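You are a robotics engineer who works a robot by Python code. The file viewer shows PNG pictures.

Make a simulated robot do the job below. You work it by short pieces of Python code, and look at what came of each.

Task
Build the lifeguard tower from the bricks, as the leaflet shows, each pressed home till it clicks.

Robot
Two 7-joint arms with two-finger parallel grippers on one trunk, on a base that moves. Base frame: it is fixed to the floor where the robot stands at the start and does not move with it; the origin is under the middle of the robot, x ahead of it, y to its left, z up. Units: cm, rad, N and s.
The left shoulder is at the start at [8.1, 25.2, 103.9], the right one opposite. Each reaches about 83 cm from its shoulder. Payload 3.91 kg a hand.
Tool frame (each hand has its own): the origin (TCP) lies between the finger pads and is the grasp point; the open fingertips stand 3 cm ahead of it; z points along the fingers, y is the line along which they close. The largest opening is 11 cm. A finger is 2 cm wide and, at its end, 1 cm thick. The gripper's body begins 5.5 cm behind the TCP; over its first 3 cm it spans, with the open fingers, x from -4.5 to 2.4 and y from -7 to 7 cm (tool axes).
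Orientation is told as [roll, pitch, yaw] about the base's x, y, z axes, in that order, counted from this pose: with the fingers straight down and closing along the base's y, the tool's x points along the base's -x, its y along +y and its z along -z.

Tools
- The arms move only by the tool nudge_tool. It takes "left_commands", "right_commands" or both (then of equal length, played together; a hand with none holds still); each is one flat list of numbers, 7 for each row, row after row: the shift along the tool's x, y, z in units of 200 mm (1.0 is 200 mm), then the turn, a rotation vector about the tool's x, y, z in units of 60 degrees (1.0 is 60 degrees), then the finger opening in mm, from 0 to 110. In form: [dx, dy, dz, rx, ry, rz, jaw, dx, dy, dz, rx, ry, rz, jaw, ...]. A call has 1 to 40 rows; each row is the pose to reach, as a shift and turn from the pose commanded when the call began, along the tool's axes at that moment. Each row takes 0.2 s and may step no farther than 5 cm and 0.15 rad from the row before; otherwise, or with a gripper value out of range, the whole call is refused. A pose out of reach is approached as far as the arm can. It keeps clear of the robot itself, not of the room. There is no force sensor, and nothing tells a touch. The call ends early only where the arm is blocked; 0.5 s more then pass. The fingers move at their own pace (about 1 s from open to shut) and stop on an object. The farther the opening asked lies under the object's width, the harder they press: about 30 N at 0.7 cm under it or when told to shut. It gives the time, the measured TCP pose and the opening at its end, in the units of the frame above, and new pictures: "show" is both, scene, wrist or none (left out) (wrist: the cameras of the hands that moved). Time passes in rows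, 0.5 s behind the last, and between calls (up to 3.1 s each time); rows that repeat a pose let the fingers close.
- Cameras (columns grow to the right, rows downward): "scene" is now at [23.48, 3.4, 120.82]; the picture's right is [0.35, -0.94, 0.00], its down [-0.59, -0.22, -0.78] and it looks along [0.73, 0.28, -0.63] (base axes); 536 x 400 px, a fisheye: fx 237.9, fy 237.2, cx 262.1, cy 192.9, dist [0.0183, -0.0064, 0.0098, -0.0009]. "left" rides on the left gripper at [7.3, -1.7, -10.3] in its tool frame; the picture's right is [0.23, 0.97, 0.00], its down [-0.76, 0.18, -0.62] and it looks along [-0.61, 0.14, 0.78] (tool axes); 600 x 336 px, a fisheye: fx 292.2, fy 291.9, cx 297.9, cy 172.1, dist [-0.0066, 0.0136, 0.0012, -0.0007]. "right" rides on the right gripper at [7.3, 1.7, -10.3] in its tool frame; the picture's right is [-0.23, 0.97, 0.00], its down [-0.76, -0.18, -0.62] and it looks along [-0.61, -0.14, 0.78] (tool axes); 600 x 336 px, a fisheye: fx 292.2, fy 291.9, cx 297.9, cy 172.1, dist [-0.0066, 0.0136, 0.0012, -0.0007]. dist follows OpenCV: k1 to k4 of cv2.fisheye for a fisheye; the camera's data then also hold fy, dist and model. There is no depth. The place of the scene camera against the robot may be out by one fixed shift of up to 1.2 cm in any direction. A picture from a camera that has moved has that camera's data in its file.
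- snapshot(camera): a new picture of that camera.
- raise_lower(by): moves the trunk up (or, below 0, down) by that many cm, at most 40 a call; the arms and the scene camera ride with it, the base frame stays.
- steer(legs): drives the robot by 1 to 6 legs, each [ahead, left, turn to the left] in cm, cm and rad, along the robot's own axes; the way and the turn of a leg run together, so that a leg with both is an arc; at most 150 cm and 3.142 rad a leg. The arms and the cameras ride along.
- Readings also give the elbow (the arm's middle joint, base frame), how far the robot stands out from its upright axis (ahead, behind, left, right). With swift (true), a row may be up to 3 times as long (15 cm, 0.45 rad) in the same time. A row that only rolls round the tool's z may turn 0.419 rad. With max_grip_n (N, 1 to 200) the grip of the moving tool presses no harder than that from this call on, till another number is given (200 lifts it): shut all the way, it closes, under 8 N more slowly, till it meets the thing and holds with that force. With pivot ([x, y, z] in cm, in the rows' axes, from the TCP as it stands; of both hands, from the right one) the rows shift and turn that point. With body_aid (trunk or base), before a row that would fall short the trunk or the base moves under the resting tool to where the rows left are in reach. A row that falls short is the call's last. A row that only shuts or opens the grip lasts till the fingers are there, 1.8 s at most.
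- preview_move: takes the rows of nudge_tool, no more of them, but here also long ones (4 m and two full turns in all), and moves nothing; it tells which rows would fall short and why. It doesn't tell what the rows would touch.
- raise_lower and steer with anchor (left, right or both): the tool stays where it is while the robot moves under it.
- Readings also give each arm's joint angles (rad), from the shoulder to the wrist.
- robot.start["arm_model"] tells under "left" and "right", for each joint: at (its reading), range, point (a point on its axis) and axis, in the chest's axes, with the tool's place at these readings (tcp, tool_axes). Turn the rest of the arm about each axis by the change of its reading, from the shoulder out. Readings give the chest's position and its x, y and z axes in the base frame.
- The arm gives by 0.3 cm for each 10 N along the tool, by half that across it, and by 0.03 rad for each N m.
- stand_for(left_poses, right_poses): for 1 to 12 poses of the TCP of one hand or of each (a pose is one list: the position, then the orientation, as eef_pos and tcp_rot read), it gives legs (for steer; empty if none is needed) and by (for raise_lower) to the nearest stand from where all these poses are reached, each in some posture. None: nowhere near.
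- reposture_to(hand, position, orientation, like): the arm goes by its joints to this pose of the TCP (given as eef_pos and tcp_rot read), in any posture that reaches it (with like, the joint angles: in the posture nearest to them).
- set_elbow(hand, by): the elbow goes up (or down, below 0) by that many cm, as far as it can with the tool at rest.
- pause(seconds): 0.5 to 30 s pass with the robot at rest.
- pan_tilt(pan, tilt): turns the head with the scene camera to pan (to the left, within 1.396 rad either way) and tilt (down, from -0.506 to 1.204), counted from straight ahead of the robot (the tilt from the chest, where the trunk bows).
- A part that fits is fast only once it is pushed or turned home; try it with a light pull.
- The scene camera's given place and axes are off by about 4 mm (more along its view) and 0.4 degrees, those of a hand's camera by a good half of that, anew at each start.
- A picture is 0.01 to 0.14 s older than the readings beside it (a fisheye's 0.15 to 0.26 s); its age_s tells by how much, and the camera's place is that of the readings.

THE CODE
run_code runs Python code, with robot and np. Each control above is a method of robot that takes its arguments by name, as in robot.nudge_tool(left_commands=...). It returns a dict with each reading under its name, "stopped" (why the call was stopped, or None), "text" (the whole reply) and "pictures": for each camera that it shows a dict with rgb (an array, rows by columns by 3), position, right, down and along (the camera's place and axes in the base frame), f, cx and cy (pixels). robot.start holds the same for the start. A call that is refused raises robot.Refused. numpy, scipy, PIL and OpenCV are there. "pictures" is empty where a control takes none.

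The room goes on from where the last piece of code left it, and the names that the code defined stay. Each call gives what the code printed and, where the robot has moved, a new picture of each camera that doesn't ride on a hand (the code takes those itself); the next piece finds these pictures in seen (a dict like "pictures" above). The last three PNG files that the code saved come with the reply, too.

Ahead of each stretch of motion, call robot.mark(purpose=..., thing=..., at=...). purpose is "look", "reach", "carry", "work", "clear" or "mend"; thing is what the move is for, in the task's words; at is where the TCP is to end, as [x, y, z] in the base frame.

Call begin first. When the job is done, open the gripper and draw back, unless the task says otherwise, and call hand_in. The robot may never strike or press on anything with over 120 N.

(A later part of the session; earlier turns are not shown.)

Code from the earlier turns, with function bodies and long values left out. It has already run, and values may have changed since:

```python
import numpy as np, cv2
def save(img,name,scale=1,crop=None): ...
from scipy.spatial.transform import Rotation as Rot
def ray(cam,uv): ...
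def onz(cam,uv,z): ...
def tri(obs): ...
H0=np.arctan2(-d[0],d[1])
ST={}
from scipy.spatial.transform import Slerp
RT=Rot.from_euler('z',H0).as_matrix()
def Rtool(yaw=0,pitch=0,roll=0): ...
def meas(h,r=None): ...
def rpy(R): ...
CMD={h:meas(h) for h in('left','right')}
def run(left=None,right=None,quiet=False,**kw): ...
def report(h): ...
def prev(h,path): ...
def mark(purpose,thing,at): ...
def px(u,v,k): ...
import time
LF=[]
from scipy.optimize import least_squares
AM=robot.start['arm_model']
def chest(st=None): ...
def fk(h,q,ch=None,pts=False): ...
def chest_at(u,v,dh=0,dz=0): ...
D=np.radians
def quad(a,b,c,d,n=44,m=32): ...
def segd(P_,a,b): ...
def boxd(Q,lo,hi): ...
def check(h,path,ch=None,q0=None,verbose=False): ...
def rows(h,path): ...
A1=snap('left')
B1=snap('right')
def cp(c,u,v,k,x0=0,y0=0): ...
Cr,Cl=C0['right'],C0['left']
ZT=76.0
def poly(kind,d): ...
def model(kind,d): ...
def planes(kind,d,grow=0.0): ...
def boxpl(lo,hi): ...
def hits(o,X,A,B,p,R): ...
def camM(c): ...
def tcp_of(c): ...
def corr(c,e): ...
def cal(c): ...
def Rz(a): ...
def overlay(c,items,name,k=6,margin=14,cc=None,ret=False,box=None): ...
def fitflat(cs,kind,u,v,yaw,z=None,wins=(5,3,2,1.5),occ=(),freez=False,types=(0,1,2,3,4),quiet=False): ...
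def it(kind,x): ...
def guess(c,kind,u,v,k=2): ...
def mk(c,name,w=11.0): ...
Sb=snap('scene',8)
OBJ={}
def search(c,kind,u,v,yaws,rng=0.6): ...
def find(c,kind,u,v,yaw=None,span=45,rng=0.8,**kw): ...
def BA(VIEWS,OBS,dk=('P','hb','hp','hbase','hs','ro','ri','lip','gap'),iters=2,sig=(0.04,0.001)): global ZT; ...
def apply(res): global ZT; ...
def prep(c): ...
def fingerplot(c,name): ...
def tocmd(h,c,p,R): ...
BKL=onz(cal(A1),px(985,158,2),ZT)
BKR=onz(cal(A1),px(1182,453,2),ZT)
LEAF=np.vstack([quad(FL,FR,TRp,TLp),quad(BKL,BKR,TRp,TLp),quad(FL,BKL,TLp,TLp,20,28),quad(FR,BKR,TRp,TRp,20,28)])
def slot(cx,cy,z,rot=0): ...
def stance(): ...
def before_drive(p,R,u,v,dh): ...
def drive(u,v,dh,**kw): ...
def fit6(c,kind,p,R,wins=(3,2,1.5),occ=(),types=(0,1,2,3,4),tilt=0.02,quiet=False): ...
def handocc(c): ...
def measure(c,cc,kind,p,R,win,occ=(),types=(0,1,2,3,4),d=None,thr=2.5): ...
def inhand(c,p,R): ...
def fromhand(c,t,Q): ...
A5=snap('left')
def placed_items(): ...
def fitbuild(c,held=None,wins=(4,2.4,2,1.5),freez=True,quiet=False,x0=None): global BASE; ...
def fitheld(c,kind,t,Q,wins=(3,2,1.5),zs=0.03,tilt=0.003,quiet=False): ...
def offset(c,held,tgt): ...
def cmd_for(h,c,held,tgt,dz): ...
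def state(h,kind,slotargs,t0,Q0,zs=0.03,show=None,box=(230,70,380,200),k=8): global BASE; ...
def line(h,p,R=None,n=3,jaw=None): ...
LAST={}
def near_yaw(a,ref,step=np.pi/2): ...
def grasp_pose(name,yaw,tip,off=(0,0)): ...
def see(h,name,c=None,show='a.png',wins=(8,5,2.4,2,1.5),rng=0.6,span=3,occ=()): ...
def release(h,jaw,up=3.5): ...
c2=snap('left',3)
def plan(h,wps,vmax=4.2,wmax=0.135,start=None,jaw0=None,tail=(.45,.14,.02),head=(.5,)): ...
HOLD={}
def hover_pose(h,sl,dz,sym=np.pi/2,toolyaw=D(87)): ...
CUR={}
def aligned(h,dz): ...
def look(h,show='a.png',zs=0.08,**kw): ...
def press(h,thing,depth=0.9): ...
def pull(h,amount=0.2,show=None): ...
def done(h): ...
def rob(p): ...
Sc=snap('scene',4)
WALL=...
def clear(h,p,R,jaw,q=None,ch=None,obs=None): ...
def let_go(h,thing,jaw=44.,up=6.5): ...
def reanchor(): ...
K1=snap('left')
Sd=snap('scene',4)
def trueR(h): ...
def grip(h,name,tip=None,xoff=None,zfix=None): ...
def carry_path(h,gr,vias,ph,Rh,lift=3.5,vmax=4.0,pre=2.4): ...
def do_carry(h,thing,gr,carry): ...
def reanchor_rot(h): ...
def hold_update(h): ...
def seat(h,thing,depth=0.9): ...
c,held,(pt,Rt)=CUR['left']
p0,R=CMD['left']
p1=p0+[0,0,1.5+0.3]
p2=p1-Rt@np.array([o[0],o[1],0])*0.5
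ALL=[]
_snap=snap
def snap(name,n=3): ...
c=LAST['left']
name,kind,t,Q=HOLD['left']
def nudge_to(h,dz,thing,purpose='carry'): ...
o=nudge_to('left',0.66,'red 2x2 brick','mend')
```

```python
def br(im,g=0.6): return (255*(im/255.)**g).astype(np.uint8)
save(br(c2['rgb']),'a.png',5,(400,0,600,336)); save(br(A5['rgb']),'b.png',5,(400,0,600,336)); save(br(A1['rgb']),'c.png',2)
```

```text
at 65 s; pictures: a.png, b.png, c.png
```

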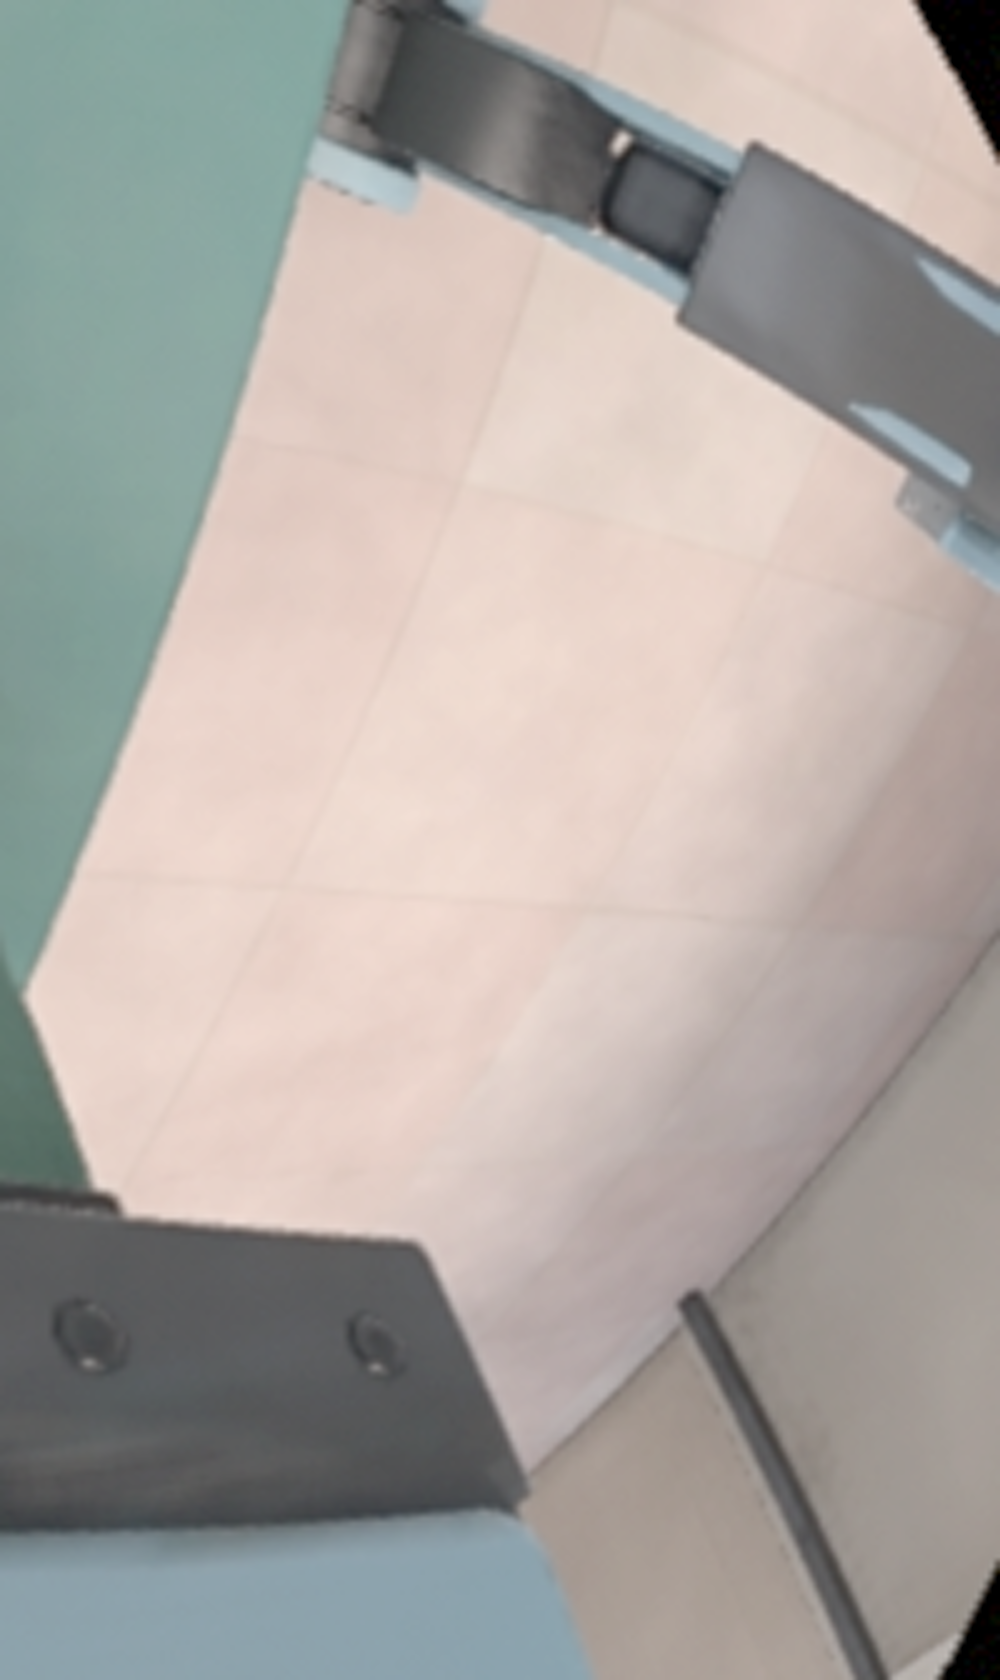

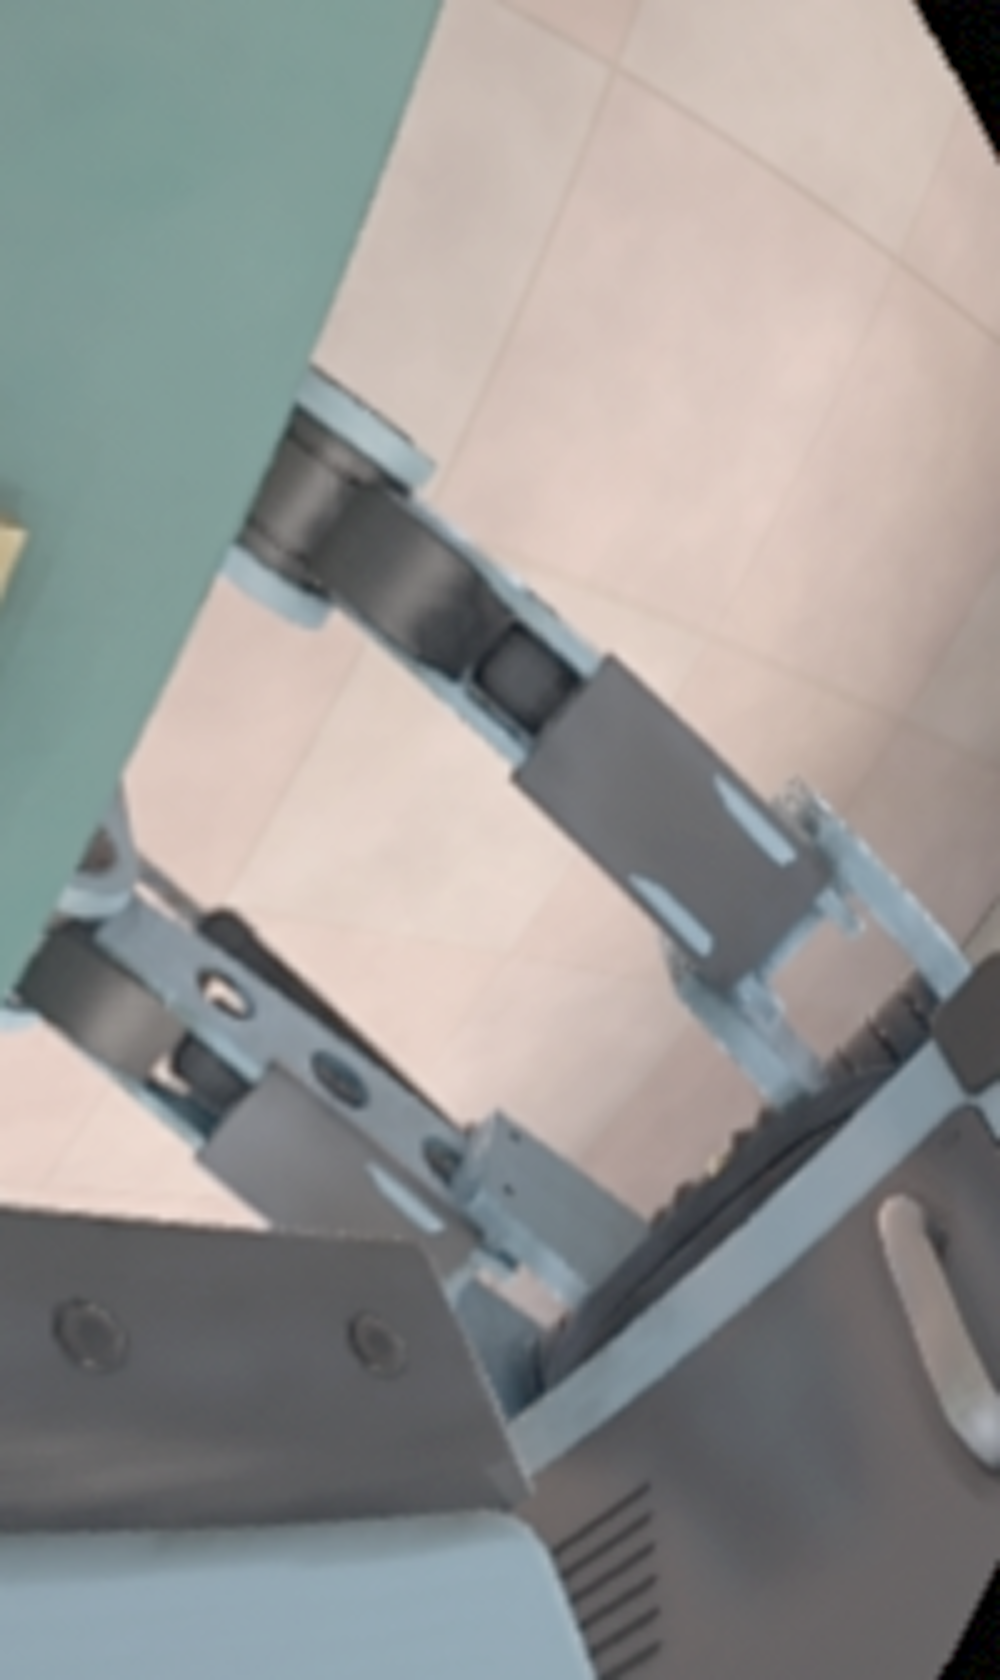

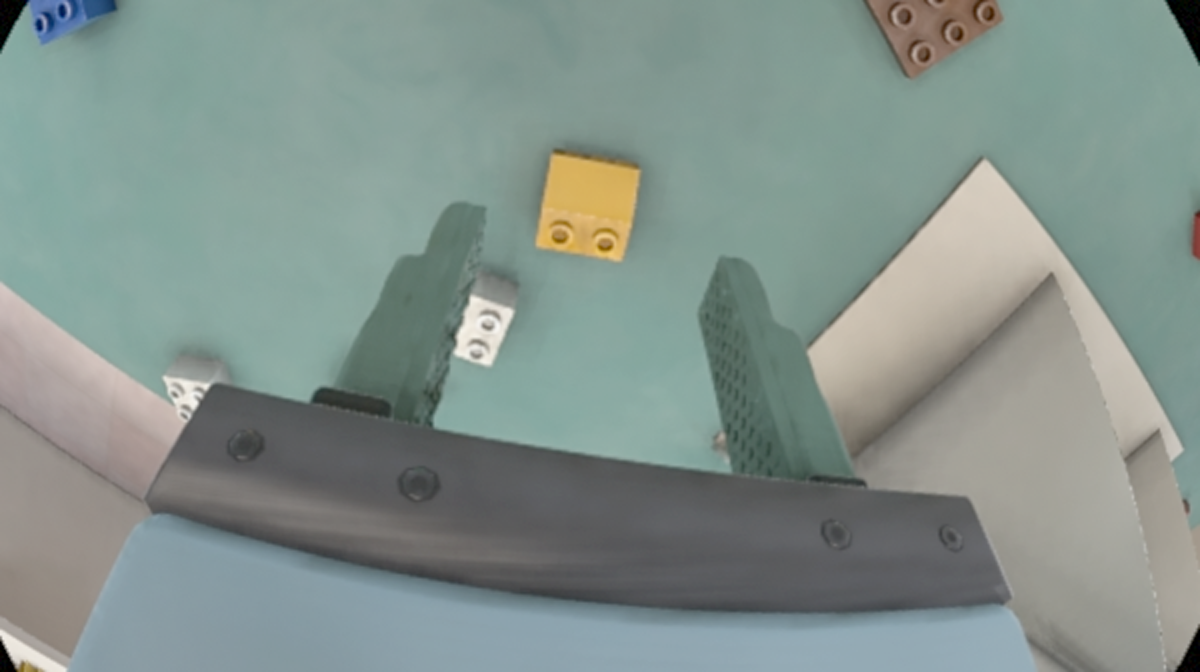

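```python
def robcam(c):
    x,y,th=c['robot']; o=RT.T@np.array([x,y,0]); Q=Rz(-(th-H0)); c=cal(c); c['position']=Q@(c['position']-o)
    for k in('right','down','along'): c[k]=Q@c[k]
    return c
def mirror(c):
    c=dict(c)
    for k in('position','right','down','along'): c[k]=c[k]*[1,-1,1]
    return c
a,b=robcam(c2),robcam(A5); bm=mirror(b)
def q5(c,u,v): return cp(c,u,v,5,400,0)
print('thigh cover inner',tri([q5(a,752,143),q5(b,272,1065),q5(bm,512,775)]))
print('thigh cover outer',tri([q5(a,677,320),q5(b,197,1158),q5(bm,610,655)]))
print('knee outer',tri([q5(a,412,212),q5(bm,433,470)]))
print('hip inner',tri([q5(b,478,1240),q5(bm,722,995)]))
for uv in[(940,1020),(800,1125),(660,1245),(530,1400),(895,1205),(985,1460),(530,1470),(650,1490)]:
    c_,p_=q5(b,*uv); d=ray(c_,p_)[0]; o=b['position']
    print(uv,[(o+d*(x-o[0])/d[0]).round(1) for x in(10,5,0,-5)])
```

```text
thigh cover inner (array([ 4.572,  8.122, 55.477]), [array([ 0.3, -2.8]), array([0. , 0.1]), array([ 1.7, -1.3])])
thigh cover outer (array([ 4.049, 14.095, 55.424]), [array([ 1., -3.]), array([-0.3, -0.1]), array([ 2. , -1.4])])
knee outer (array([10.455, 15.454, 48.722]), [array([-0.4, -3.7]), array([ 2.7, -1.3])])
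hip inner (array([-3.183,  7.143, 64.22 ]), [array([0., 0.]), array([-0., -0.])])
(940, 1020) [array([ 10. , -14.4,  76.9]), array([  5. , -13.9,  74.9]), array([  0. , -13.3,  72.8]), array([ -5. , -12.8,  70.8])]
(800, 1125) [array([10. , -9.7, 76.1]), array([ 5. , -8.6, 73.9]), array([ 0. , -7.5, 71.8]), array([-5. , -6.3, 69.6])]
(660, 1245) [array([10. , -4.5, 75.8]), array([ 5. , -2.7, 73.6]), array([ 0. , -0.9, 71.4]), array([-5. ,  0.9, 69.2])]
(530, 1400) [array([10. ,  1.3, 76.9]), array([ 5. ,  3.9, 74.8]), array([ 0. ,  6.4, 72.8]), array([-5. ,  9. , 70.7])]
(895, 1205) [array([ 10. , -10.7,  79.6]), array([ 5. , -9.7, 77.9]), array([ 0. , -8.6, 76.2]), array([-5. , -7.6, 74.5])]
(985, 1460) [array([10. , -9.4, 86.2]), array([ 5. , -8.2, 85.4]), array([ 0. , -7. , 84.5]), array([-5. , -5.8, 83.7])]
(530, 1470) [array([10. ,  2.2, 78.7]), array([ 5. ,  4.9, 76.9]), array([ 0. ,  7.6, 75.1]), array([-5. , 10.2, 73.3])]
(650, 1490) [array([10. , -1. , 81.4]), array([ 5. ,  1.3, 79.9]), array([ 0. ,  3.5, 78.5]), array([-5. ,  5.8, 77. ])]
at 65 s; pictures: none, as the robot has not moved
```

```python
def ik_sw(h,p,R,ch,sw,q0):
    """IK with the elbow's swivel given: 0 = level and outward, + = up"""
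    rg=np.array(AM[h]['range']); sg=1 if h=='left' else -1
    def f(q):
        a,b,J=fk(h,q,ch,True); S_=J[1]; Wc=p-19*R[:,2]; n=(Wc-S_)/np.linalg.norm(Wc-S_); o=np.cross([0,0,1],n)*sg; o/=np.linalg.norm(o); up=np.cross(n,o)*sg
        e=J[3]-S_; return np.r_[a-p,20*Rot.from_matrix(b@R.T).as_rotvec(),5*(np.arctan2(e@up,e@o)-sw)]
    s_=least_squares(f,np.clip(q0,rg[:,0]+.01,rg[:,1]-.01),bounds=(rg[:,0],rg[:,1]),max_nfev=40); return s_.x,np.linalg.norm(s_.fun)
def umax(dh): return 46.9-4.5-(3*np.cos(dh)+16*abs(np.sin(dh)))
t0=time.time()
def scan(h,p,R,dhs,vs,dzs,sws,j7,top=6):
    out=[]; sub={'leaf':LEAF[::2]}
    for dh in dhs:
        for v in vs:
            for dz in dzs:
                ch=chest_at(umax(D(dh)),v,D(dh),dz); q=np.array([2,.6,-1.57,1.2,-1.6,1.5,j7])
                for sw in sws:
                    q,e=ik_sw(h,p,R,ch,D(sw),q)
                    if e<0.05: out.append((clear(h,p,R,50,q,ch,sub)['leaf'],dh,round(umax(D(dh)),1),v,dz,sw,q.round(2)))
    for sw in sws:
        for dz in dzs:
            o=sorted([x for x in out if x[5]==sw and x[4]==dz],key=lambda x:-x[0][0])[:1]
            for x in o: print(x)
def clear(h,p,R,jaw,q=None,ch=None,obs=None,armonly=False):
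    out={}; J=None if q is None else fk(h,q,ch,True)[2]
    for nm,P_ in (obs or {'leaf':LEAF,'wall':WALL}).items():
        Q=(P_-p)@R; sg=-1 if h=='left' else 1
        d={} if ARMONLY else {'fing':boxd(Q,[-1.2,-jaw/20-2,-5.5],[1.2,jaw/20+2,3]),'body':boxd(Q,[-4.5,-7,-10],[2.6,7,-5.5]),'cam':np.linalg.norm(Q-np.array([8,1.7*sg,-11.3]),axis=1).min()-3,
           'neck':segd(Q,np.array([0,0,-10.]),np.array([0,0,-15.]))-4.5}
        if q is not None:
            wc=p-19*R[:,2]; f=wc-J[3]; f/=np.linalg.norm(f); a=np.cross(f,R[:,2]); a/=np.linalg.norm(a)
            d['wrist']=segd(P_,wc-4*a,wc+4*a)-4.7
            d['fore']=min(segd(P_,wc-7*f,wc-15*f)-6.3,segd(P_,wc-15*f,J[3])-5); d['elbow']=np.linalg.norm(P_-J[3],axis=1).min()-7.5; d['upper']=segd(P_,J[1],J[3])-6
        else: d['wrist']=np.linalg.norm(Q-np.array([0,0,-19]),axis=1).min()-7.5
        k=min(d,key=d.get); out[nm]=(round(float(d[k]),1),k)
    return out
ARMONLY=True
p3=np.array([98.07,-26.86,79.7]); p4=np.array([99.38,-48.07,79.7])
print('r3 left'); scan('left',p3,Rtool(D(77.5)),[-45,-60],[-20,-14,-8,-2],[0,18],[0,30,60,85],-0.5)
print('r4 right'); scan('right',p4,Rtool(D(-101.7)),[45,60],[-42,-48,-54,-60,-66],[0,18],[0,30,60,85],-0.5)
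print(time.time()-t0); ARMONLY=False
```

```text
r3 left
((3.5, 'fore'), -60, np.float64(27.0), -2, 0, 0, array([ 2.  ,  1.06, -1.49,  1.29, -1.63,  1.5 , -0.52]))
((3.0, 'fore'), -60, np.float64(27.0), -8, 18, 0, array([ 1.41,  1.04, -1.14,  1.19, -1.83,  1.23, -0.63]))
((3.9, 'fore'), -60, np.float64(27.0), -8, 0, 30, array([ 2.72,  1.1 , -2.56,  1.46, -1.25,  1.14, -0.57]))
((4.9, 'fore'), -45, np.float64(29.0), -20, 18, 30, array([ 2.02,  0.92, -2.13,  1.3 , -1.46,  0.91, -0.63]))
((3.9, 'fore'), -60, np.float64(27.0), -20, 0, 60, array([ 0.09,  2.23, -0.34,  1.68, -0.82,  0.75, -0.91]))
((3.4, 'fore'), -60, np.float64(27.0), -20, 0, 85, array([-0.09,  2.52, -0.52,  1.68, -0.16,  0.59, -1.4 ]))
r4 right
((1.2, 'fore'), 60, np.float64(27.0), -66, 0, 0, array([ 1.91,  1.25, -1.4 ,  1.42, -1.64,  1.5 , -0.15]))
((0.8, 'fore'), 60, np.float64(27.0), -66, 18, 0, array([ 1.4 ,  1.04, -1.12,  1.14, -1.81,  1.23, -0.26]))
((1.5, 'fore'), 60, np.float64(27.0), -66, 0, 30, array([ 2.71,  1.11, -2.56,  1.42, -1.24,  1.15, -0.2 ]))
((1.7, 'fore'), 60, np.float64(27.0), -60, 18, 30, array([ 1.92,  1.2 , -2.02,  1.28, -1.45,  0.91, -0.26]))
((0.6, 'fore'), 60, np.float64(27.0), -48, 0, 60, array([ 0.28,  2.17, -0.58,  1.68, -0.82,  0.75, -0.64]))
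((1.5, 'fore'), 60, np.float64(27.0), -42, 0, 85, array([ 0.12,  2.37, -0.83,  1.7 , -0.16,  0.58, -1.25]))
8.67221188545227
at 65 s; pictures: none, as the robot has not moved
```

```python
def tilted(name,yaw,tilt,tip):
    """tool leaning about its y (negative: the wrist goes to the camera's side), fingertip centre tip above the part's bottom"""
    kind,x=OBJ[name]; R=Rtool(yaw,tilt); pad=np.array([x[0],x[1],ZT+tip])
    return pad-3*R[:,2]+0.45*np.tan(tilt)*np.array([-np.cos(yaw),-np.sin(yaw),0])*(1 if True else 0),R
ARMONLY=True
for tl in(20,30):
    p,R=tilted('r3',D(77.5),D(tl),1.0); print('r3',tl,p,p-19*R[:,2]); scan('left',p,R,[-35,-45],[-14,-8,-2,4],[0],[0,15],-0.5)
    p,R=tilted('r4',D(-101.7),D(tl),1.0); print('r4',tl,p,p-19*R[:,2]); scan('right',p,R,[30,45],[-42,-48,-54,-60],[0],[0,15],-0.5)
ARMONLY=False
for n,h,yaw,tl in(('r3','left',77.5,20),('r4','right',-101.7,25),('r4','right',-101.7,30)):
    p,R=tilted(n,D(yaw),D(tl),1.0); print(n,clear(h,p,R,50))
```

```text
r3 20 [ 98.258 -26.014  79.68 ] [ 99.664 -19.669  97.534]
((5.6, 'fore'), -45, np.float64(29.0), -2, 0, 0, array([ 2.02,  0.79, -1.54,  1.2 , -1.43,  1.19, -0.65]))
((5.8, 'fore'), -45, np.float64(29.0), -8, 0, 15, array([ 2.26,  0.95, -1.94,  1.37, -1.22,  1.03, -0.69]))
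r4 20 [ 99.203 -48.911  79.68 ] [ 97.885 -55.274  97.534]
((1.6, 'wrist'), 30, np.float64(31.8), -42, 0, 0, array([ 1.88,  1.22, -1.41,  1.68, -1.53,  1.16, -0.42]))
((1.9, 'fore'), 45, np.float64(29.0), -42, 0, 15, array([ 0.93,  1.67, -0.62,  1.74, -1.33,  0.97, -0.55]))
r3 30 [ 98.339 -25.645  79.459] [100.396 -16.37   95.913]
((7.1, 'fore'), -45, np.float64(29.0), -2, 0, 0, array([ 1.97,  0.87, -1.51,  1.25, -1.31,  1.05, -0.74]))
((7.3, 'fore'), -45, np.float64(29.0), -2, 0, 15, array([ 2.2 ,  0.85, -1.9 ,  1.25, -1.06,  0.9 , -0.81]))
r4 30 [ 99.127 -49.281  79.459] [ 97.2   -58.583  95.913]
((1.7, 'wrist'), 45, np.float64(29.0), -42, 0, 0, array([ 2.82,  1.76, -2.36,  1.75, -1.41,  1.03, -0.64]))
((1.9, 'wrist'), 45, np.float64(29.0), -42, 0, 15, array([ 1.58,  1.7 , -1.31,  1.75, -1.2 ,  0.83, -0.71]))
r3 {'leaf': (4.5, 'body'), 'wall': (2.9, 'wrist')}
r4 {'leaf': (0.0, 'body'), 'wall': (4.0, 'body')}
r4 {'leaf': (0.0, 'body'), 'wall': (4.1, 'body')}
at 65 s; pictures: none, as the robot has not moved
```

```python
a=cal(A1); k1=cal(K1)
g1=onz(a,px(1052,273,2),ZT+0.2); g2=onz(a,px(1160,430,2),ZT+0.2); print(g1,g2,onz(k1,px(107,36,2),ZT+0.2))
lx=(BKR-BKL)/np.linalg.norm(BKR-BKL)
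def onplane(c,uv,p0,n): d=ray(c,uv)[0]; return c['position']+d*((p0-c['position'])@n)/(d@n)
for uv in[(1095,370),(1130,470),(1165,670)]: print(onplane(a,px(*uv,2),g1,lx))
for uv in[(1185,520),(1198,590)]: print(onplane(a,px(*uv,2),g2,lx))
print('corners',tri([(cal(Sd),px(610,272,2.5)),(cal(Sb),px(461,251,2.5)),(cal(Cr),px(1175,617,2))]),tri([(cal(Sd),px(981,245,2.5)),(cal(Sb),px(945,230,2.5)),(cal(LF[1]),(599-px(1120,154,2)[0],335-px(1120,154,2)[1]))]))
save(br(K1['rgb']),'a.png',8,(0,0,150,100))
```

```text
[ 86.578 -19.881  76.061] [ 91.152 -45.354  76.061] [ 90.813 -46.385  76.061]
[ 85.036 -20.144  81.896]
[ 83.758 -20.362  86.708]
[ 81.352 -20.773  94.373]
[ 88.826 -45.752  83.478]
[ 87.079 -46.05   88.657]
corners (array([ 81.685, -12.203, 102.672]), [array([-0.3, -0.5]), array([0.3, 1.1]), array([0.2, 0.8])]) (array([ 89.548, -53.729, 102.442]), [array([ 0.6, -0.4]), array([0. , 1.1]), array([1.7, 1. ])])
at 65 s; pictures: a.png
```

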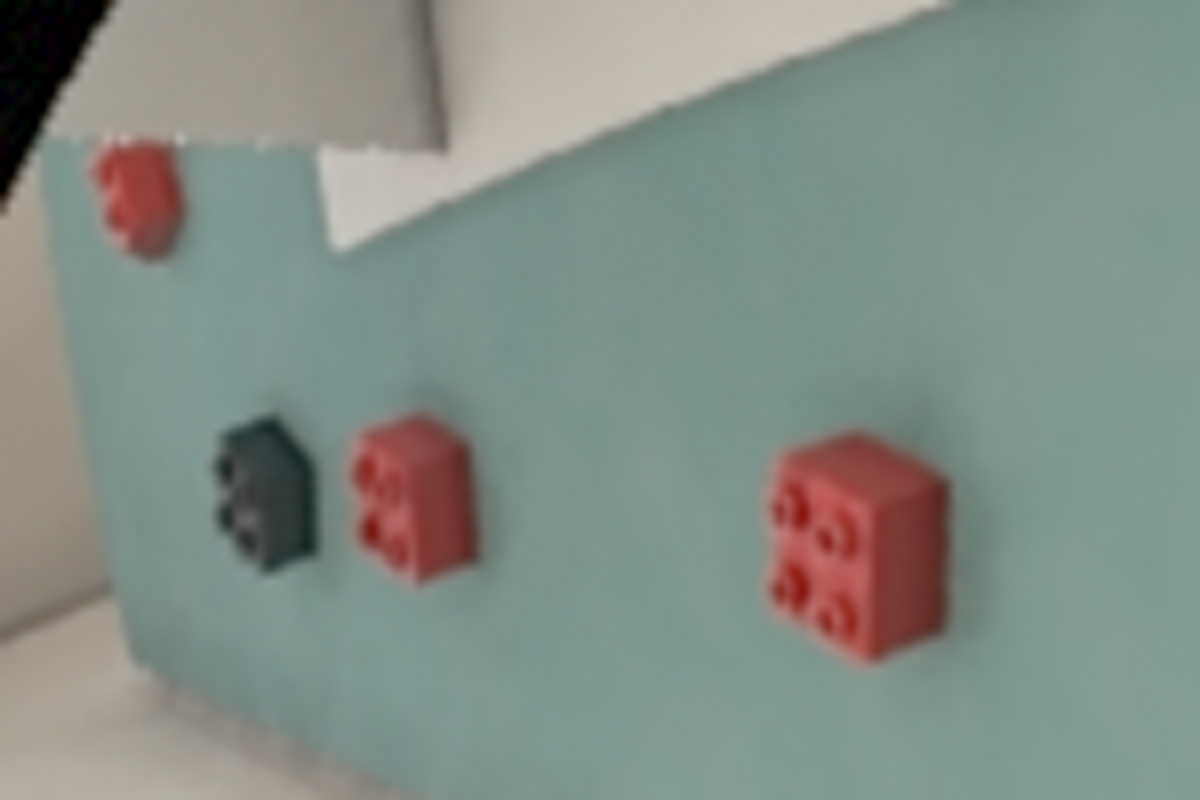

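```python
TLp=np.array([81.7,-12.2,102.7]); TRp=np.array([89.5,-53.7,102.5]); FL=np.array([67.4,-14.5,ZT]); FR=np.array([74.8,-56.6,ZT])
def gus(tip,s): a=FL+(FR-FL)*s; b=TLp+(TRp-TLp)*s; top=a+(b-a)*0.82; return quad(a,np.array(tip),top,top,18,22)
LEAF=np.vstack([quad(FL,FR,TRp,TLp),quad(FL+[0,0,.3],FR+[0,0,.3],BKR+[0,0,.3],BKL+[0,0,.3],30,14),gus([86.6,-19.9,76],0.2),gus([91.1,-45.9,76],0.8)])
def scan2(h,n,yaw,tls,sts,sw=0):
    for tl in tls:
        p,R=tilted(n,D(yaw),D(tl),1.1); print(n,'tilt',tl,'hand',clear(h,p,R,48),'wrist',(p-19*R[:,2]).round(1))
        for u,v,dh in sts:
            ch=chest_at(u,v,D(dh)); q,e=ik_sw(h,p,R,ch,D(sw),np.array([2,.8,-1.57,1.2,-1.4,1.1,-.6])); globals()['ARMONLY']=True
            print('    ',(u,v,dh),'e %.2f'%e,clear(h,p,R,48,q,ch),q.round(2),fk(h,q,ch,True)[2][3].round(0)); globals()['ARMONLY']=False
scan2('left','r3',77.5,[20,28],[(28,-2,-45),(28,-7,-45),(26,-3,-45),(30,-8,-35)])
scan2('right','r4',-101.7,[30,38,45],[(28,-52,45),(28,-58,45),(31,-50,30),(31,-56,30),(35,-50,15)])
```

```text
r3 tilt 20 hand {'leaf': (4.7, 'fing'), 'wall': (2.9, 'wrist')} wrist [ 99.7 -19.7  97.6]
     (28, -2, -45) e 0.00 {'leaf': (6.2, 'fore'), 'wall': (2.3, 'wrist')} [ 2.03  0.78 -1.54  1.15 -1.41  1.2  -0.68] [ 85.   7. 101.]
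     (28, -7, -45) e 0.00 {'leaf': (6.3, 'fore'), 'wall': (2.3, 'wrist')} [ 2.    0.93 -1.51  1.3  -1.43  1.2  -0.68] [ 85.   7. 101.]
     (26, -3, -45) e 0.00 {'leaf': (5.1, 'fore'), 'wall': (2.5, 'wrist')} [ 2.03  0.77 -1.53  1.06 -1.39  1.22 -0.77] [ 83.   6. 101.]
     (30, -8, -35) e 0.00 {'leaf': (6.0, 'fore'), 'wall': (2.4, 'wrist')} [ 2.04  0.66 -1.56  1.19 -1.41  1.21 -0.7 ] [ 84.   7. 101.]
r3 tilt 28 hand {'leaf': (4.7, 'fing'), 'wall': (2.3, 'wrist')} wrist [100.3 -17.   96.4]
     (28, -2, -45) e 0.00 {'leaf': (8.0, 'fore'), 'wall': (1.9, 'wrist')} [ 1.99  0.84 -1.52  1.19 -1.32  1.09 -0.75] [ 85.   9. 100.]
     (28, -7, -45) e 0.00 {'leaf': (7.9, 'fore'), 'wall': (2.0, 'wrist')} [ 1.95  0.99 -1.48  1.33 -1.33  1.09 -0.76] [ 84.   9. 100.]
     (26, -3, -45) e 0.00 {'leaf': (6.9, 'fore'), 'wall': (2.1, 'wrist')} [ 1.99  0.83 -1.51  1.1  -1.28  1.11 -0.84] [ 83.   8. 100.]
     (30, -8, -35) e 0.00 {'leaf': (7.8, 'fore'), 'wall': (2.0, 'wrist')} [ 2.01  0.73 -1.55  1.23 -1.32  1.09 -0.77] [ 84.   9. 100.]
r4 tilt 30 hand {'leaf': (2.4, 'fing'), 'wall': (4.2, 'body')} wrist [ 97.2 -58.6  96. ]
     (28, -52, 45) e 0.00 {'leaf': (2.4, 'wrist'), 'wall': (5.1, 'wrist')} [ 1.24  1.42 -0.79  1.7  -1.5   0.98 -0.42] [ 79. -83. 100.]
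     (28, -58, 45) e 0.00 {'leaf': (2.4, 'wrist'), 'wall': (4.8, 'elbow')} [ 1.7   1.3  -1.25  1.65 -1.55  0.96 -0.3 ] [ 81. -85. 100.]
     (31, -50, 30) e 0.00 {'leaf': (2.4, 'wrist'), 'wall': (5.0, 'wrist')} [ 1.9   1.1  -1.46  1.63 -1.51  0.97 -0.38] [ 80. -84. 100.]
     (31, -56, 30) e 0.00 {'leaf': (2.4, 'wrist'), 'wall': (4.5, 'elbow')} [ 1.96  0.95 -1.51  1.56 -1.55  0.95 -0.28] [ 82. -85. 100.]
     (35, -50, 15) e 0.00 {'leaf': (2.4, 'wrist'), 'wall': (4.9, 'wrist')} [ 2.    0.71 -1.57  1.52 -1.51  0.96 -0.35] [ 80. -84. 100.]
r4 tilt 38 hand {'leaf': (2.4, 'fing'), 'wall': (4.4, 'body')} wrist [ 96.7 -61.   94.3]
     (28, -52, 45) e 0.00 {'leaf': (3.7, 'wrist'), 'wall': (4.9, 'elbow')} [ 0.78  1.43 -0.34  1.72 -1.42  0.84 -0.52] [ 77. -85.  99.]
     (28, -58, 45) e 0.00 {'leaf': (3.7, 'wrist'), 'wall': (2.9, 'elbow')} [ 1.47  1.35 -1.04  1.68 -1.5   0.81 -0.38] [ 80. -87.  99.]
     (31, -50, 30) e 0.00 {'leaf': (3.7, 'wrist'), 'wall': (4.1, 'elbow')} [ 1.8   1.15 -1.39  1.66 -1.44  0.83 -0.47] [ 78. -85.  99.]
     (31, -56, 30) e 0.00 {'leaf': (3.7, 'wrist'), 'wall': (2.5, 'elbow')} [ 1.89  1.01 -1.48  1.6  -1.51  0.8  -0.34] [ 81. -87.  99.]
     (35, -50, 15) e 0.00 {'leaf': (3.7, 'wrist'), 'wall': (3.5, 'elbow')} [ 1.96  0.77 -1.56  1.56 -1.45  0.82 -0.42] [ 79. -86.  99.]
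r4 tilt 45 hand {'leaf': (2.4, 'fing'), 'wall': (4.5, 'body')} wrist [ 96.3 -62.9  92.5]
     (28, -52, 45) e 0.00 {'leaf': (5.2, 'wrist'), 'wall': (3.8, 'elbow')} [ 0.47  1.4  -0.07  1.72 -1.32  0.73 -0.65] [ 76. -86.  98.]
     (28, -58, 45) e 0.00 {'leaf': (5.1, 'wrist'), 'wall': (1.6, 'elbow')} [ 1.22  1.36 -0.82  1.7  -1.42  0.68 -0.48] [ 79. -88.  98.]
     (31, -50, 30) e 0.00 {'leaf': (5.2, 'wrist'), 'wall': (2.8, 'elbow')} [ 1.69  1.19 -1.31  1.67 -1.35  0.71 -0.58] [ 77. -87.  98.]
     (31, -56, 30) e 0.00 {'leaf': (5.1, 'wrist'), 'wall': (1.0, 'elbow')} [ 1.81  1.05 -1.44  1.62 -1.44  0.67 -0.43] [ 80. -88.  98.]
     (35, -50, 15) e 0.00 {'leaf': (5.1, 'wrist'), 'wall': (2.1, 'elbow')} [ 1.91  0.82 -1.55  1.58 -1.38  0.69 -0.53] [ 78. -87.  98.]
at 65 s; pictures: none, as the robot has not moved
```

```python
print('right wall',[onz(cal(B1),px(u,v,2),0).round(1) for u,v in[(372,2),(432,92)]],[onz(cal(Sd),px(u,v,2.5),0).round(1) for u,v in[(1047,785),(1100,895),(1128,965)]],[onz(cal(Sc),px(u,v,2.5),0).round(1) for u,v in[(962,782),(1000,880),(1030,980)]])
G1=(28,-6,D(-45)); N2=(14,-38,D(5)); G2=(37,-42,D(5))
p3,R3=tilted('r3',D(77.5),D(18),1.05)
Q1=before_drive((92,4,87),R3,*G1); print(Q1[0])
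p,R=CMD['left']; p=p-[0,0,0.1]
pl=[(p,R,44.)]+plan('left',[(p+[0,0,4.5],R,44),((56,-28,87),Rtool(D(10),D(3)),46),((63,-6,88),Rtool(D(45),D(10)),48),(Q1[0],Q1[1],48)],vmax=4,start=(p,R),jaw0=44.,tail=(.5,.15))
qL=check('left',pl); print(prev('left',pl))
p4,R4=tilted('r4',D(-101.7),D(30),1.15)
E2=before_drive((76,-64,85),R4,*N2); print(E2[0],rpy(E2[1]))
pr=plan('right',[(E2[0],E2[1],48)],vmax=2.4,wmax=0.1,tail=(.5,.15)); qR=check('right',pr); print(prev('right',pr))
def check_drive(h,q,jaw,s0,s1,n=10):
    worst={}
    for t in np.linspace(0,1,n+1):
        # arc between the two stands
        th=s1[2]-s0[2]; d=Rz(-s0[2])[:2,:2]@(np.array(s1[:2])-s0[:2])
        def Vm(a): return np.eye(2) if abs(a)<1e-6 else np.array([[np.sin(a),-(1-np.cos(a))],[1-np.cos(a),np.sin(a)]])/a
        xy=np.array(s0[:2])+Rz(s0[2])[:2,:2]@Vm(th*t)@np.linalg.solve(Vm(th),d)*t; dh=s0[2]+th*t
        ch=chest_at(xy[0],xy[1],dh); p,R=fk(h,q,ch); c=clear(h,p,R,jaw,q,ch); c['table']=(round(umax(dh)+4.5-xy[0],1),'chest')
        for k,v in c.items():
            if k not in worst or v[0]<worst[k][0]: worst[k]=v+(round(t,1),)
    print('drive',h,worst,'end',p.round(1))
check_drive('left',qL,48,stance(),G1); check_drive('right',qR,48,stance(),G1); check_drive('right',qR,48,G1,N2); check_drive('right',qR,48,N2,G2)
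ent=plan('left',[((98,-8,85),R3),(p3+[0,0.8,3.2],R3)],vmax=3,start=(np.array([92,4,87.]),R3),jaw0=48.); check('left',ent,chest_at(*G1),qL)
```

```text
right wall [array([ 32.8, -99.8,   0. ]), array([ 52. , -99.9,   0. ])] [array([  52.5, -100.7,   -0. ]), array([  23.3, -102.3,    0. ]), array([   5.5, -102.5,    0. ])] [array([  53.6, -100.4,    0. ]), array([  30.1, -100.6,   -0. ]), array([  7.2, -99.7,   0. ])]
[80.513 14.792 87.   ]
left 21 rows {'leaf': (6.2, 'body', 11), 'wall': (20.9, 'wrist', 20)} ikerr 0.00 q [ 1.988  1.784 -1.413  1.909 -1.294  1.357 -0.906] elbow [ 59.836  42.411 105.447]
every row is in reach
[ 38.47  -60.579  85.   ] [ 0.     0.524 -2.621]
right 19 rows {'leaf': (33.3, 'fing', 18), 'wall': (23.6, 'wrist', 17)} ikerr 0.00 q [ 1.996  1.02  -1.427  1.511 -1.264  1.216 -0.862] elbow [  1.435 -54.201 101.579]
every row is in reach
drive left {'leaf': (13.6, 'cam', np.float64(1.0)), 'wall': (9.3, 'wrist', np.float64(1.0)), 'table': (np.float64(5.5), 'chest', np.float64(1.0))} end [91.9  4.3 86.5]
drive right {'leaf': (28.3, 'fing', np.float64(1.0)), 'wall': (14.6, 'wrist', np.float64(1.0)), 'table': (np.float64(5.5), 'chest', np.float64(1.0))} end [ 47.6 -69.8  84.4]
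drive right {'leaf': (5.8, 'fing', np.float64(1.0)), 'wall': (2.1, 'elbow', np.float64(1.0)), 'table': (np.float64(5.5), 'chest', np.float64(0.0))} end [ 75.5 -64.   84.4]
drive right {'leaf': (5.7, 'fing', np.float64(0.2)), 'wall': (-1.9, 'elbow', np.float64(1.0)), 'table': (np.float64(5.5), 'chest', np.float64(1.0))} end [ 98.5 -68.   84.4]
left 14 rows {'leaf': (5.9, 'fore', 12), 'wall': (2.4, 'wrist', 9)} ikerr 0.00 q [ 2.021  0.911 -1.436  1.3   -1.472  1.32  -0.644] elbow [ 84.732   7.533 101.192]
at 65 s; pictures: scene
```

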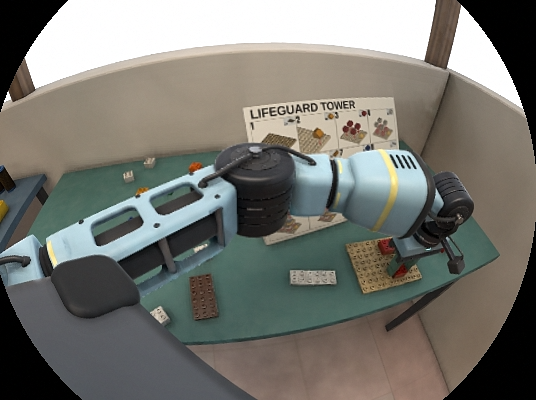

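```python
WALL=np.vstack([quad(np.array([110,70,74]),np.array([110,-99,74]),np.array([110,-99,112]),np.array([110,70,112]),120,25),
   quad(np.array([-30,-99.3,60]),np.array([110,-99.3,60]),np.array([110,-99.3,112]),np.array([-30,-99.3,112]),100,35)])
N2=(15,-36,D(4)); G2=(35,-38,D(4))
E2=before_drive((79,-65,85),R4,*N2); print(E2[0],rpy(E2[1]))
pr=plan('right',[(E2[0],E2[1],48)],vmax=2.4,wmax=0.1,tail=(.5,.15)); qR=check('right',pr); print(prev('right',pr))
check_drive('right',qR,48,stance(),G1); check_drive('right',qR,48,G1,N2); check_drive('right',qR,48,N2,G2)
ent4=plan('right',[((100,-56,84.5),R4),(p4+[0,-0.5,3],R4),(p4,R4)],vmax=3,start=(np.array([99,-67,85.]),R4),jaw0=48.); check('right',ent4,chest_at(*G2),qR,verbose=True)
```

```text
[ 38.719 -63.693  85.   ] [ 0.     0.524 -2.603]
right 19 rows {'leaf': (33.8, 'fing', 18), 'wall': (22.9, 'wrist', 17)} ikerr 0.00 q [ 2.001  0.968 -1.417  1.349 -1.232  1.27  -0.985] elbow [  3.166 -54.359 101.499]
every row is in reach
drive right {'leaf': (29.7, 'fing', np.float64(1.0)), 'wall': (13.9, 'wrist', np.float64(1.0)), 'table': (np.float64(5.5), 'chest', np.float64(1.0))} end [ 47.8 -72.9  84.4]
drive right {'leaf': (6.2, 'fing', np.float64(1.0)), 'wall': (7.0, 'elbow', np.float64(1.0)), 'table': (np.float64(5.5), 'chest', np.float64(0.0))} end [ 78.5 -65.   84.4]
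drive right {'leaf': (6.0, 'fing', np.float64(0.1)), 'wall': (4.8, 'body', np.float64(1.0)), 'table': (np.float64(7.8), 'chest', np.float64(1.0))} end [ 98.5 -67.   84.4]
0 [ 99.292 -65.564  84.991] [ 2.015  0.929 -1.418  1.327 -1.238  1.273 -0.967] 0.0 {'leaf': (10.7, 'fing'), 'wall': (4.0, 'body')}
1 [ 99.705 -62.663  84.918] [ 2.021  0.88  -1.426  1.337 -1.259  1.249 -0.91 ] 0.0 {'leaf': (8.8, 'fing'), 'wall': (3.6, 'body')}
2 [ 99.923 -59.744  84.775] [ 2.025  0.832 -1.436  1.349 -1.28   1.224 -0.851] 0.0 {'leaf': (7.2, 'fing'), 'wall': (3.4, 'body')}
3 [ 99.997 -56.82   84.568] [ 2.028  0.783 -1.447  1.36  -1.303  1.199 -0.793] 0.0 {'leaf': (5.8, 'fing'), 'wall': (3.3, 'body')}
4 [ 99.824 -53.919  84.225] [ 2.029  0.736 -1.459  1.375 -1.328  1.171 -0.732] 0.0 {'leaf': (4.3, 'wrist'), 'wall': (3.5, 'body')}
5 [ 99.344 -51.123  83.504] [ 2.023  0.694 -1.474  1.397 -1.359  1.138 -0.67 ] 0.0 {'leaf': (2.2, 'wrist'), 'wall': (3.9, 'body')}
6 [ 99.127 -49.433  81.389] [ 1.994  0.66  -1.491  1.392 -1.387  1.094 -0.649] 0.0 {'leaf': (1.9, 'wrist'), 'wall': (4.2, 'body')}
7 [ 99.127 -49.292  80.078] [ 1.974  0.653 -1.497  1.382 -1.395  1.074 -0.658] 0.0 {'leaf': (2.5, 'wrist'), 'wall': (4.2, 'body')}
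8 [ 99.127 -49.281  79.667] [ 1.967  0.652 -1.499  1.379 -1.398  1.067 -0.661] 0.0 {'leaf': (2.5, 'fing'), 'wall': (4.2, 'body')}
9 [ 99.127 -49.281  79.609] [ 1.966  0.652 -1.5    1.379 -1.398  1.067 -0.662] 0.0 {'leaf': (2.4, 'fing'), 'wall': (4.2, 'body')}
right 10 rows {'leaf': (1.9, 'wrist', 6), 'wall': (3.3, 'body', 3)} ikerr 0.00 q [ 1.966  0.652 -1.5    1.379 -1.398  1.067 -0.662] elbow [ 73.687 -78.397  98.727]
at 65 s; pictures: scene
```

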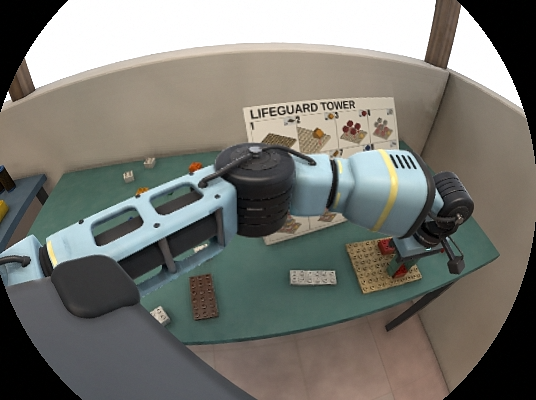

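```python
mark('clear','red 2x2 brick',pl[3][0]); run(left=pl[:1],quiet=True)
mark('reach','red 2x2 brick behind the leaflet',Q1[0]); run(left=pl[1:],right=pr)
def reanchor():
    for h in CMD:
        p,R=meas(h); dy=Rot.from_matrix(R@CMD[h][1].T).as_rotvec()[2]; CMD[h]=(p,Rz(dy)@CMD[h][1])
mark('reach','red 2x2 brick behind the leaflet',(92,4,87))
drive(*G1); reanchor(); report('left')
c=snap('left'); save(c['rgb'],'a.png',2); LAST['left']=c
for n in('or','gr','br2'):
    kind,x=OBJ[n]; print(n,x[:2]); fitflat(c,kind,*search(c,kind,x[0],x[1],[x[2]],0.8),wins=(2.4,2,1.5))
```

```text
left t=70.2 pos [80.595 14.717 86.67 ] rpy [-0.     0.322  1.378] err [ 0.082 -0.075 -0.33 ] [-0.008  0.001 -0.002] w 4.74 q [1.974, 1.78, -1.415, 1.906, -1.29, 1.339, -0.913]
right t=70.2 pos [ 38.63  -63.567  85.09 ] rpy [ 0.002  0.525 -2.604] err [-0.089  0.126  0.09 ] [-0.001 -0.002 -0.002] w 4.81 q [1.993, 0.972, -1.41, 1.356, -1.236, 1.267, -0.983]
stance 28.44492465107725 -6.722228915660168 -44.483436500625025 t 71.9 out [66.6, 31.5, 65.7, 57.7]
left t=71.9 pos [92.147  3.779 86.71 ] rpy [-0.     0.318  1.353] err [0. 0. 0.] [-0.004  0.001 -0.   ] w 4.74 q [1.974, 1.78, -1.415, 1.908, -1.292, 1.339, -0.909]
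or [98.667  2.711]
b22 u 98.708 v 2.616 yaw -20.40 z 75.861 n 100 med 0.22
gr [90.086 10.551]
p22 u 90.165 v 10.413 yaw -20.91 z 75.861 n 127 med 0.15
br2 [88.161 -1.826]
p36 u 88.206 v -1.917 yaw 81.35 z 75.861 n 305 med 0.28
at 72 s; pictures: scene, a.png
```

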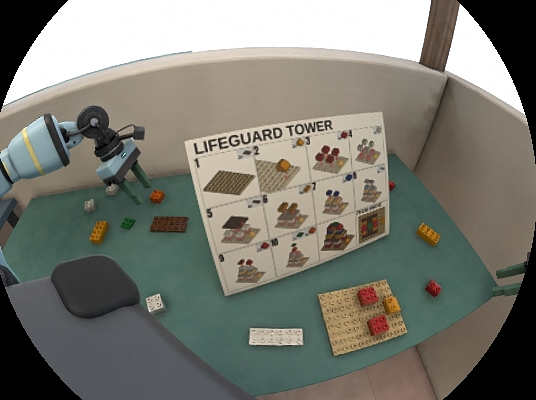

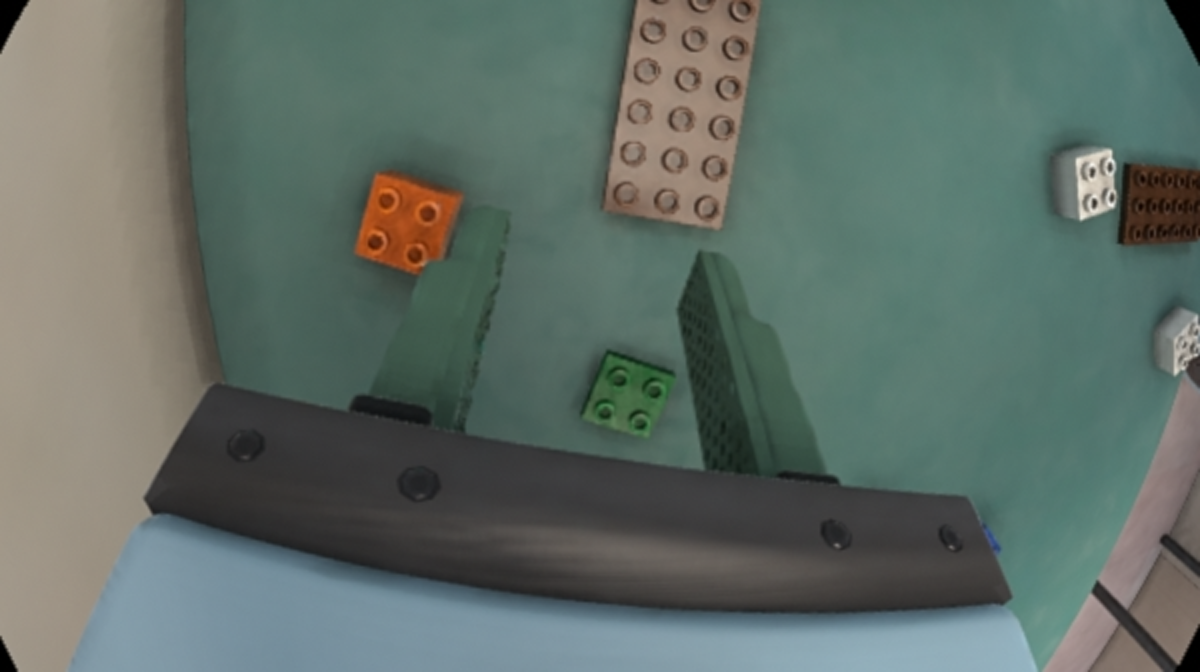

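```python
def reanchor():
    for h in CMD:
        p,R=meas(h); pc_,Rc_=tcp_of(_snap(h,1))
        Rm=Rot.from_matrix([R,Rc_]).mean(); Ro=Rot.from_matrix(CMD[h][1]); d=(Rm*Ro.inv()).as_rotvec()*[.75,.75,1]
        CMD[h]=((p+pc_)/2,(Rot.from_rotvec(d)*Ro).as_matrix())
reanchor(); report('left')
ent=plan('left',[((97.6,-9,85),R3),(p3+[0,0.6,3.0],R3)],vmax=2.8); check('left',ent); print(prev('left',ent))
mark('reach','red 2x2 brick behind the leaflet',p3); run(left=ent); c=see('left','r3',rng=1.0,span=4.5); save(c['rgb'],'b.png',2); print(RT.T@np.array(ST['left_elbow']))
```

```text
left t=71.9 pos [92.147  3.779 86.71 ] rpy [-0.     0.318  1.353] err [-0.094 -0.023  0.022] [-0.002  0.    -0.001] w 4.74 q [1.974, 1.78, -1.415, 1.908, -1.292, 1.339, -0.909]
left 14 rows {'leaf': (5.9, 'fore', 12), 'wall': (2.4, 'wrist', 9)} ikerr 0.00 q [ 2.003  0.916 -1.44   1.315 -1.476  1.305 -0.639] elbow [ 84.93    7.435 101.438]
every row is in reach
left t=74.9 pos [ 98.069 -25.629  82.94 ] rpy [-0.     0.318  1.353] err [-0.171 -0.136  0.176] [-0.004  0.001 -0.   ] w 4.74 q [1.97, 0.915, -1.391, 1.319, -1.499, 1.319, -0.635]
b22 u 97.831 v -26.549 yaw -12.23 z 75.861 n 109 med 0.26
  in tool axes [-1.085  0.092  7.092] yaw err -0.24
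[ 84.793   7.662 101.15 ]
at 75 s; pictures: scene, a.png, b.png
```

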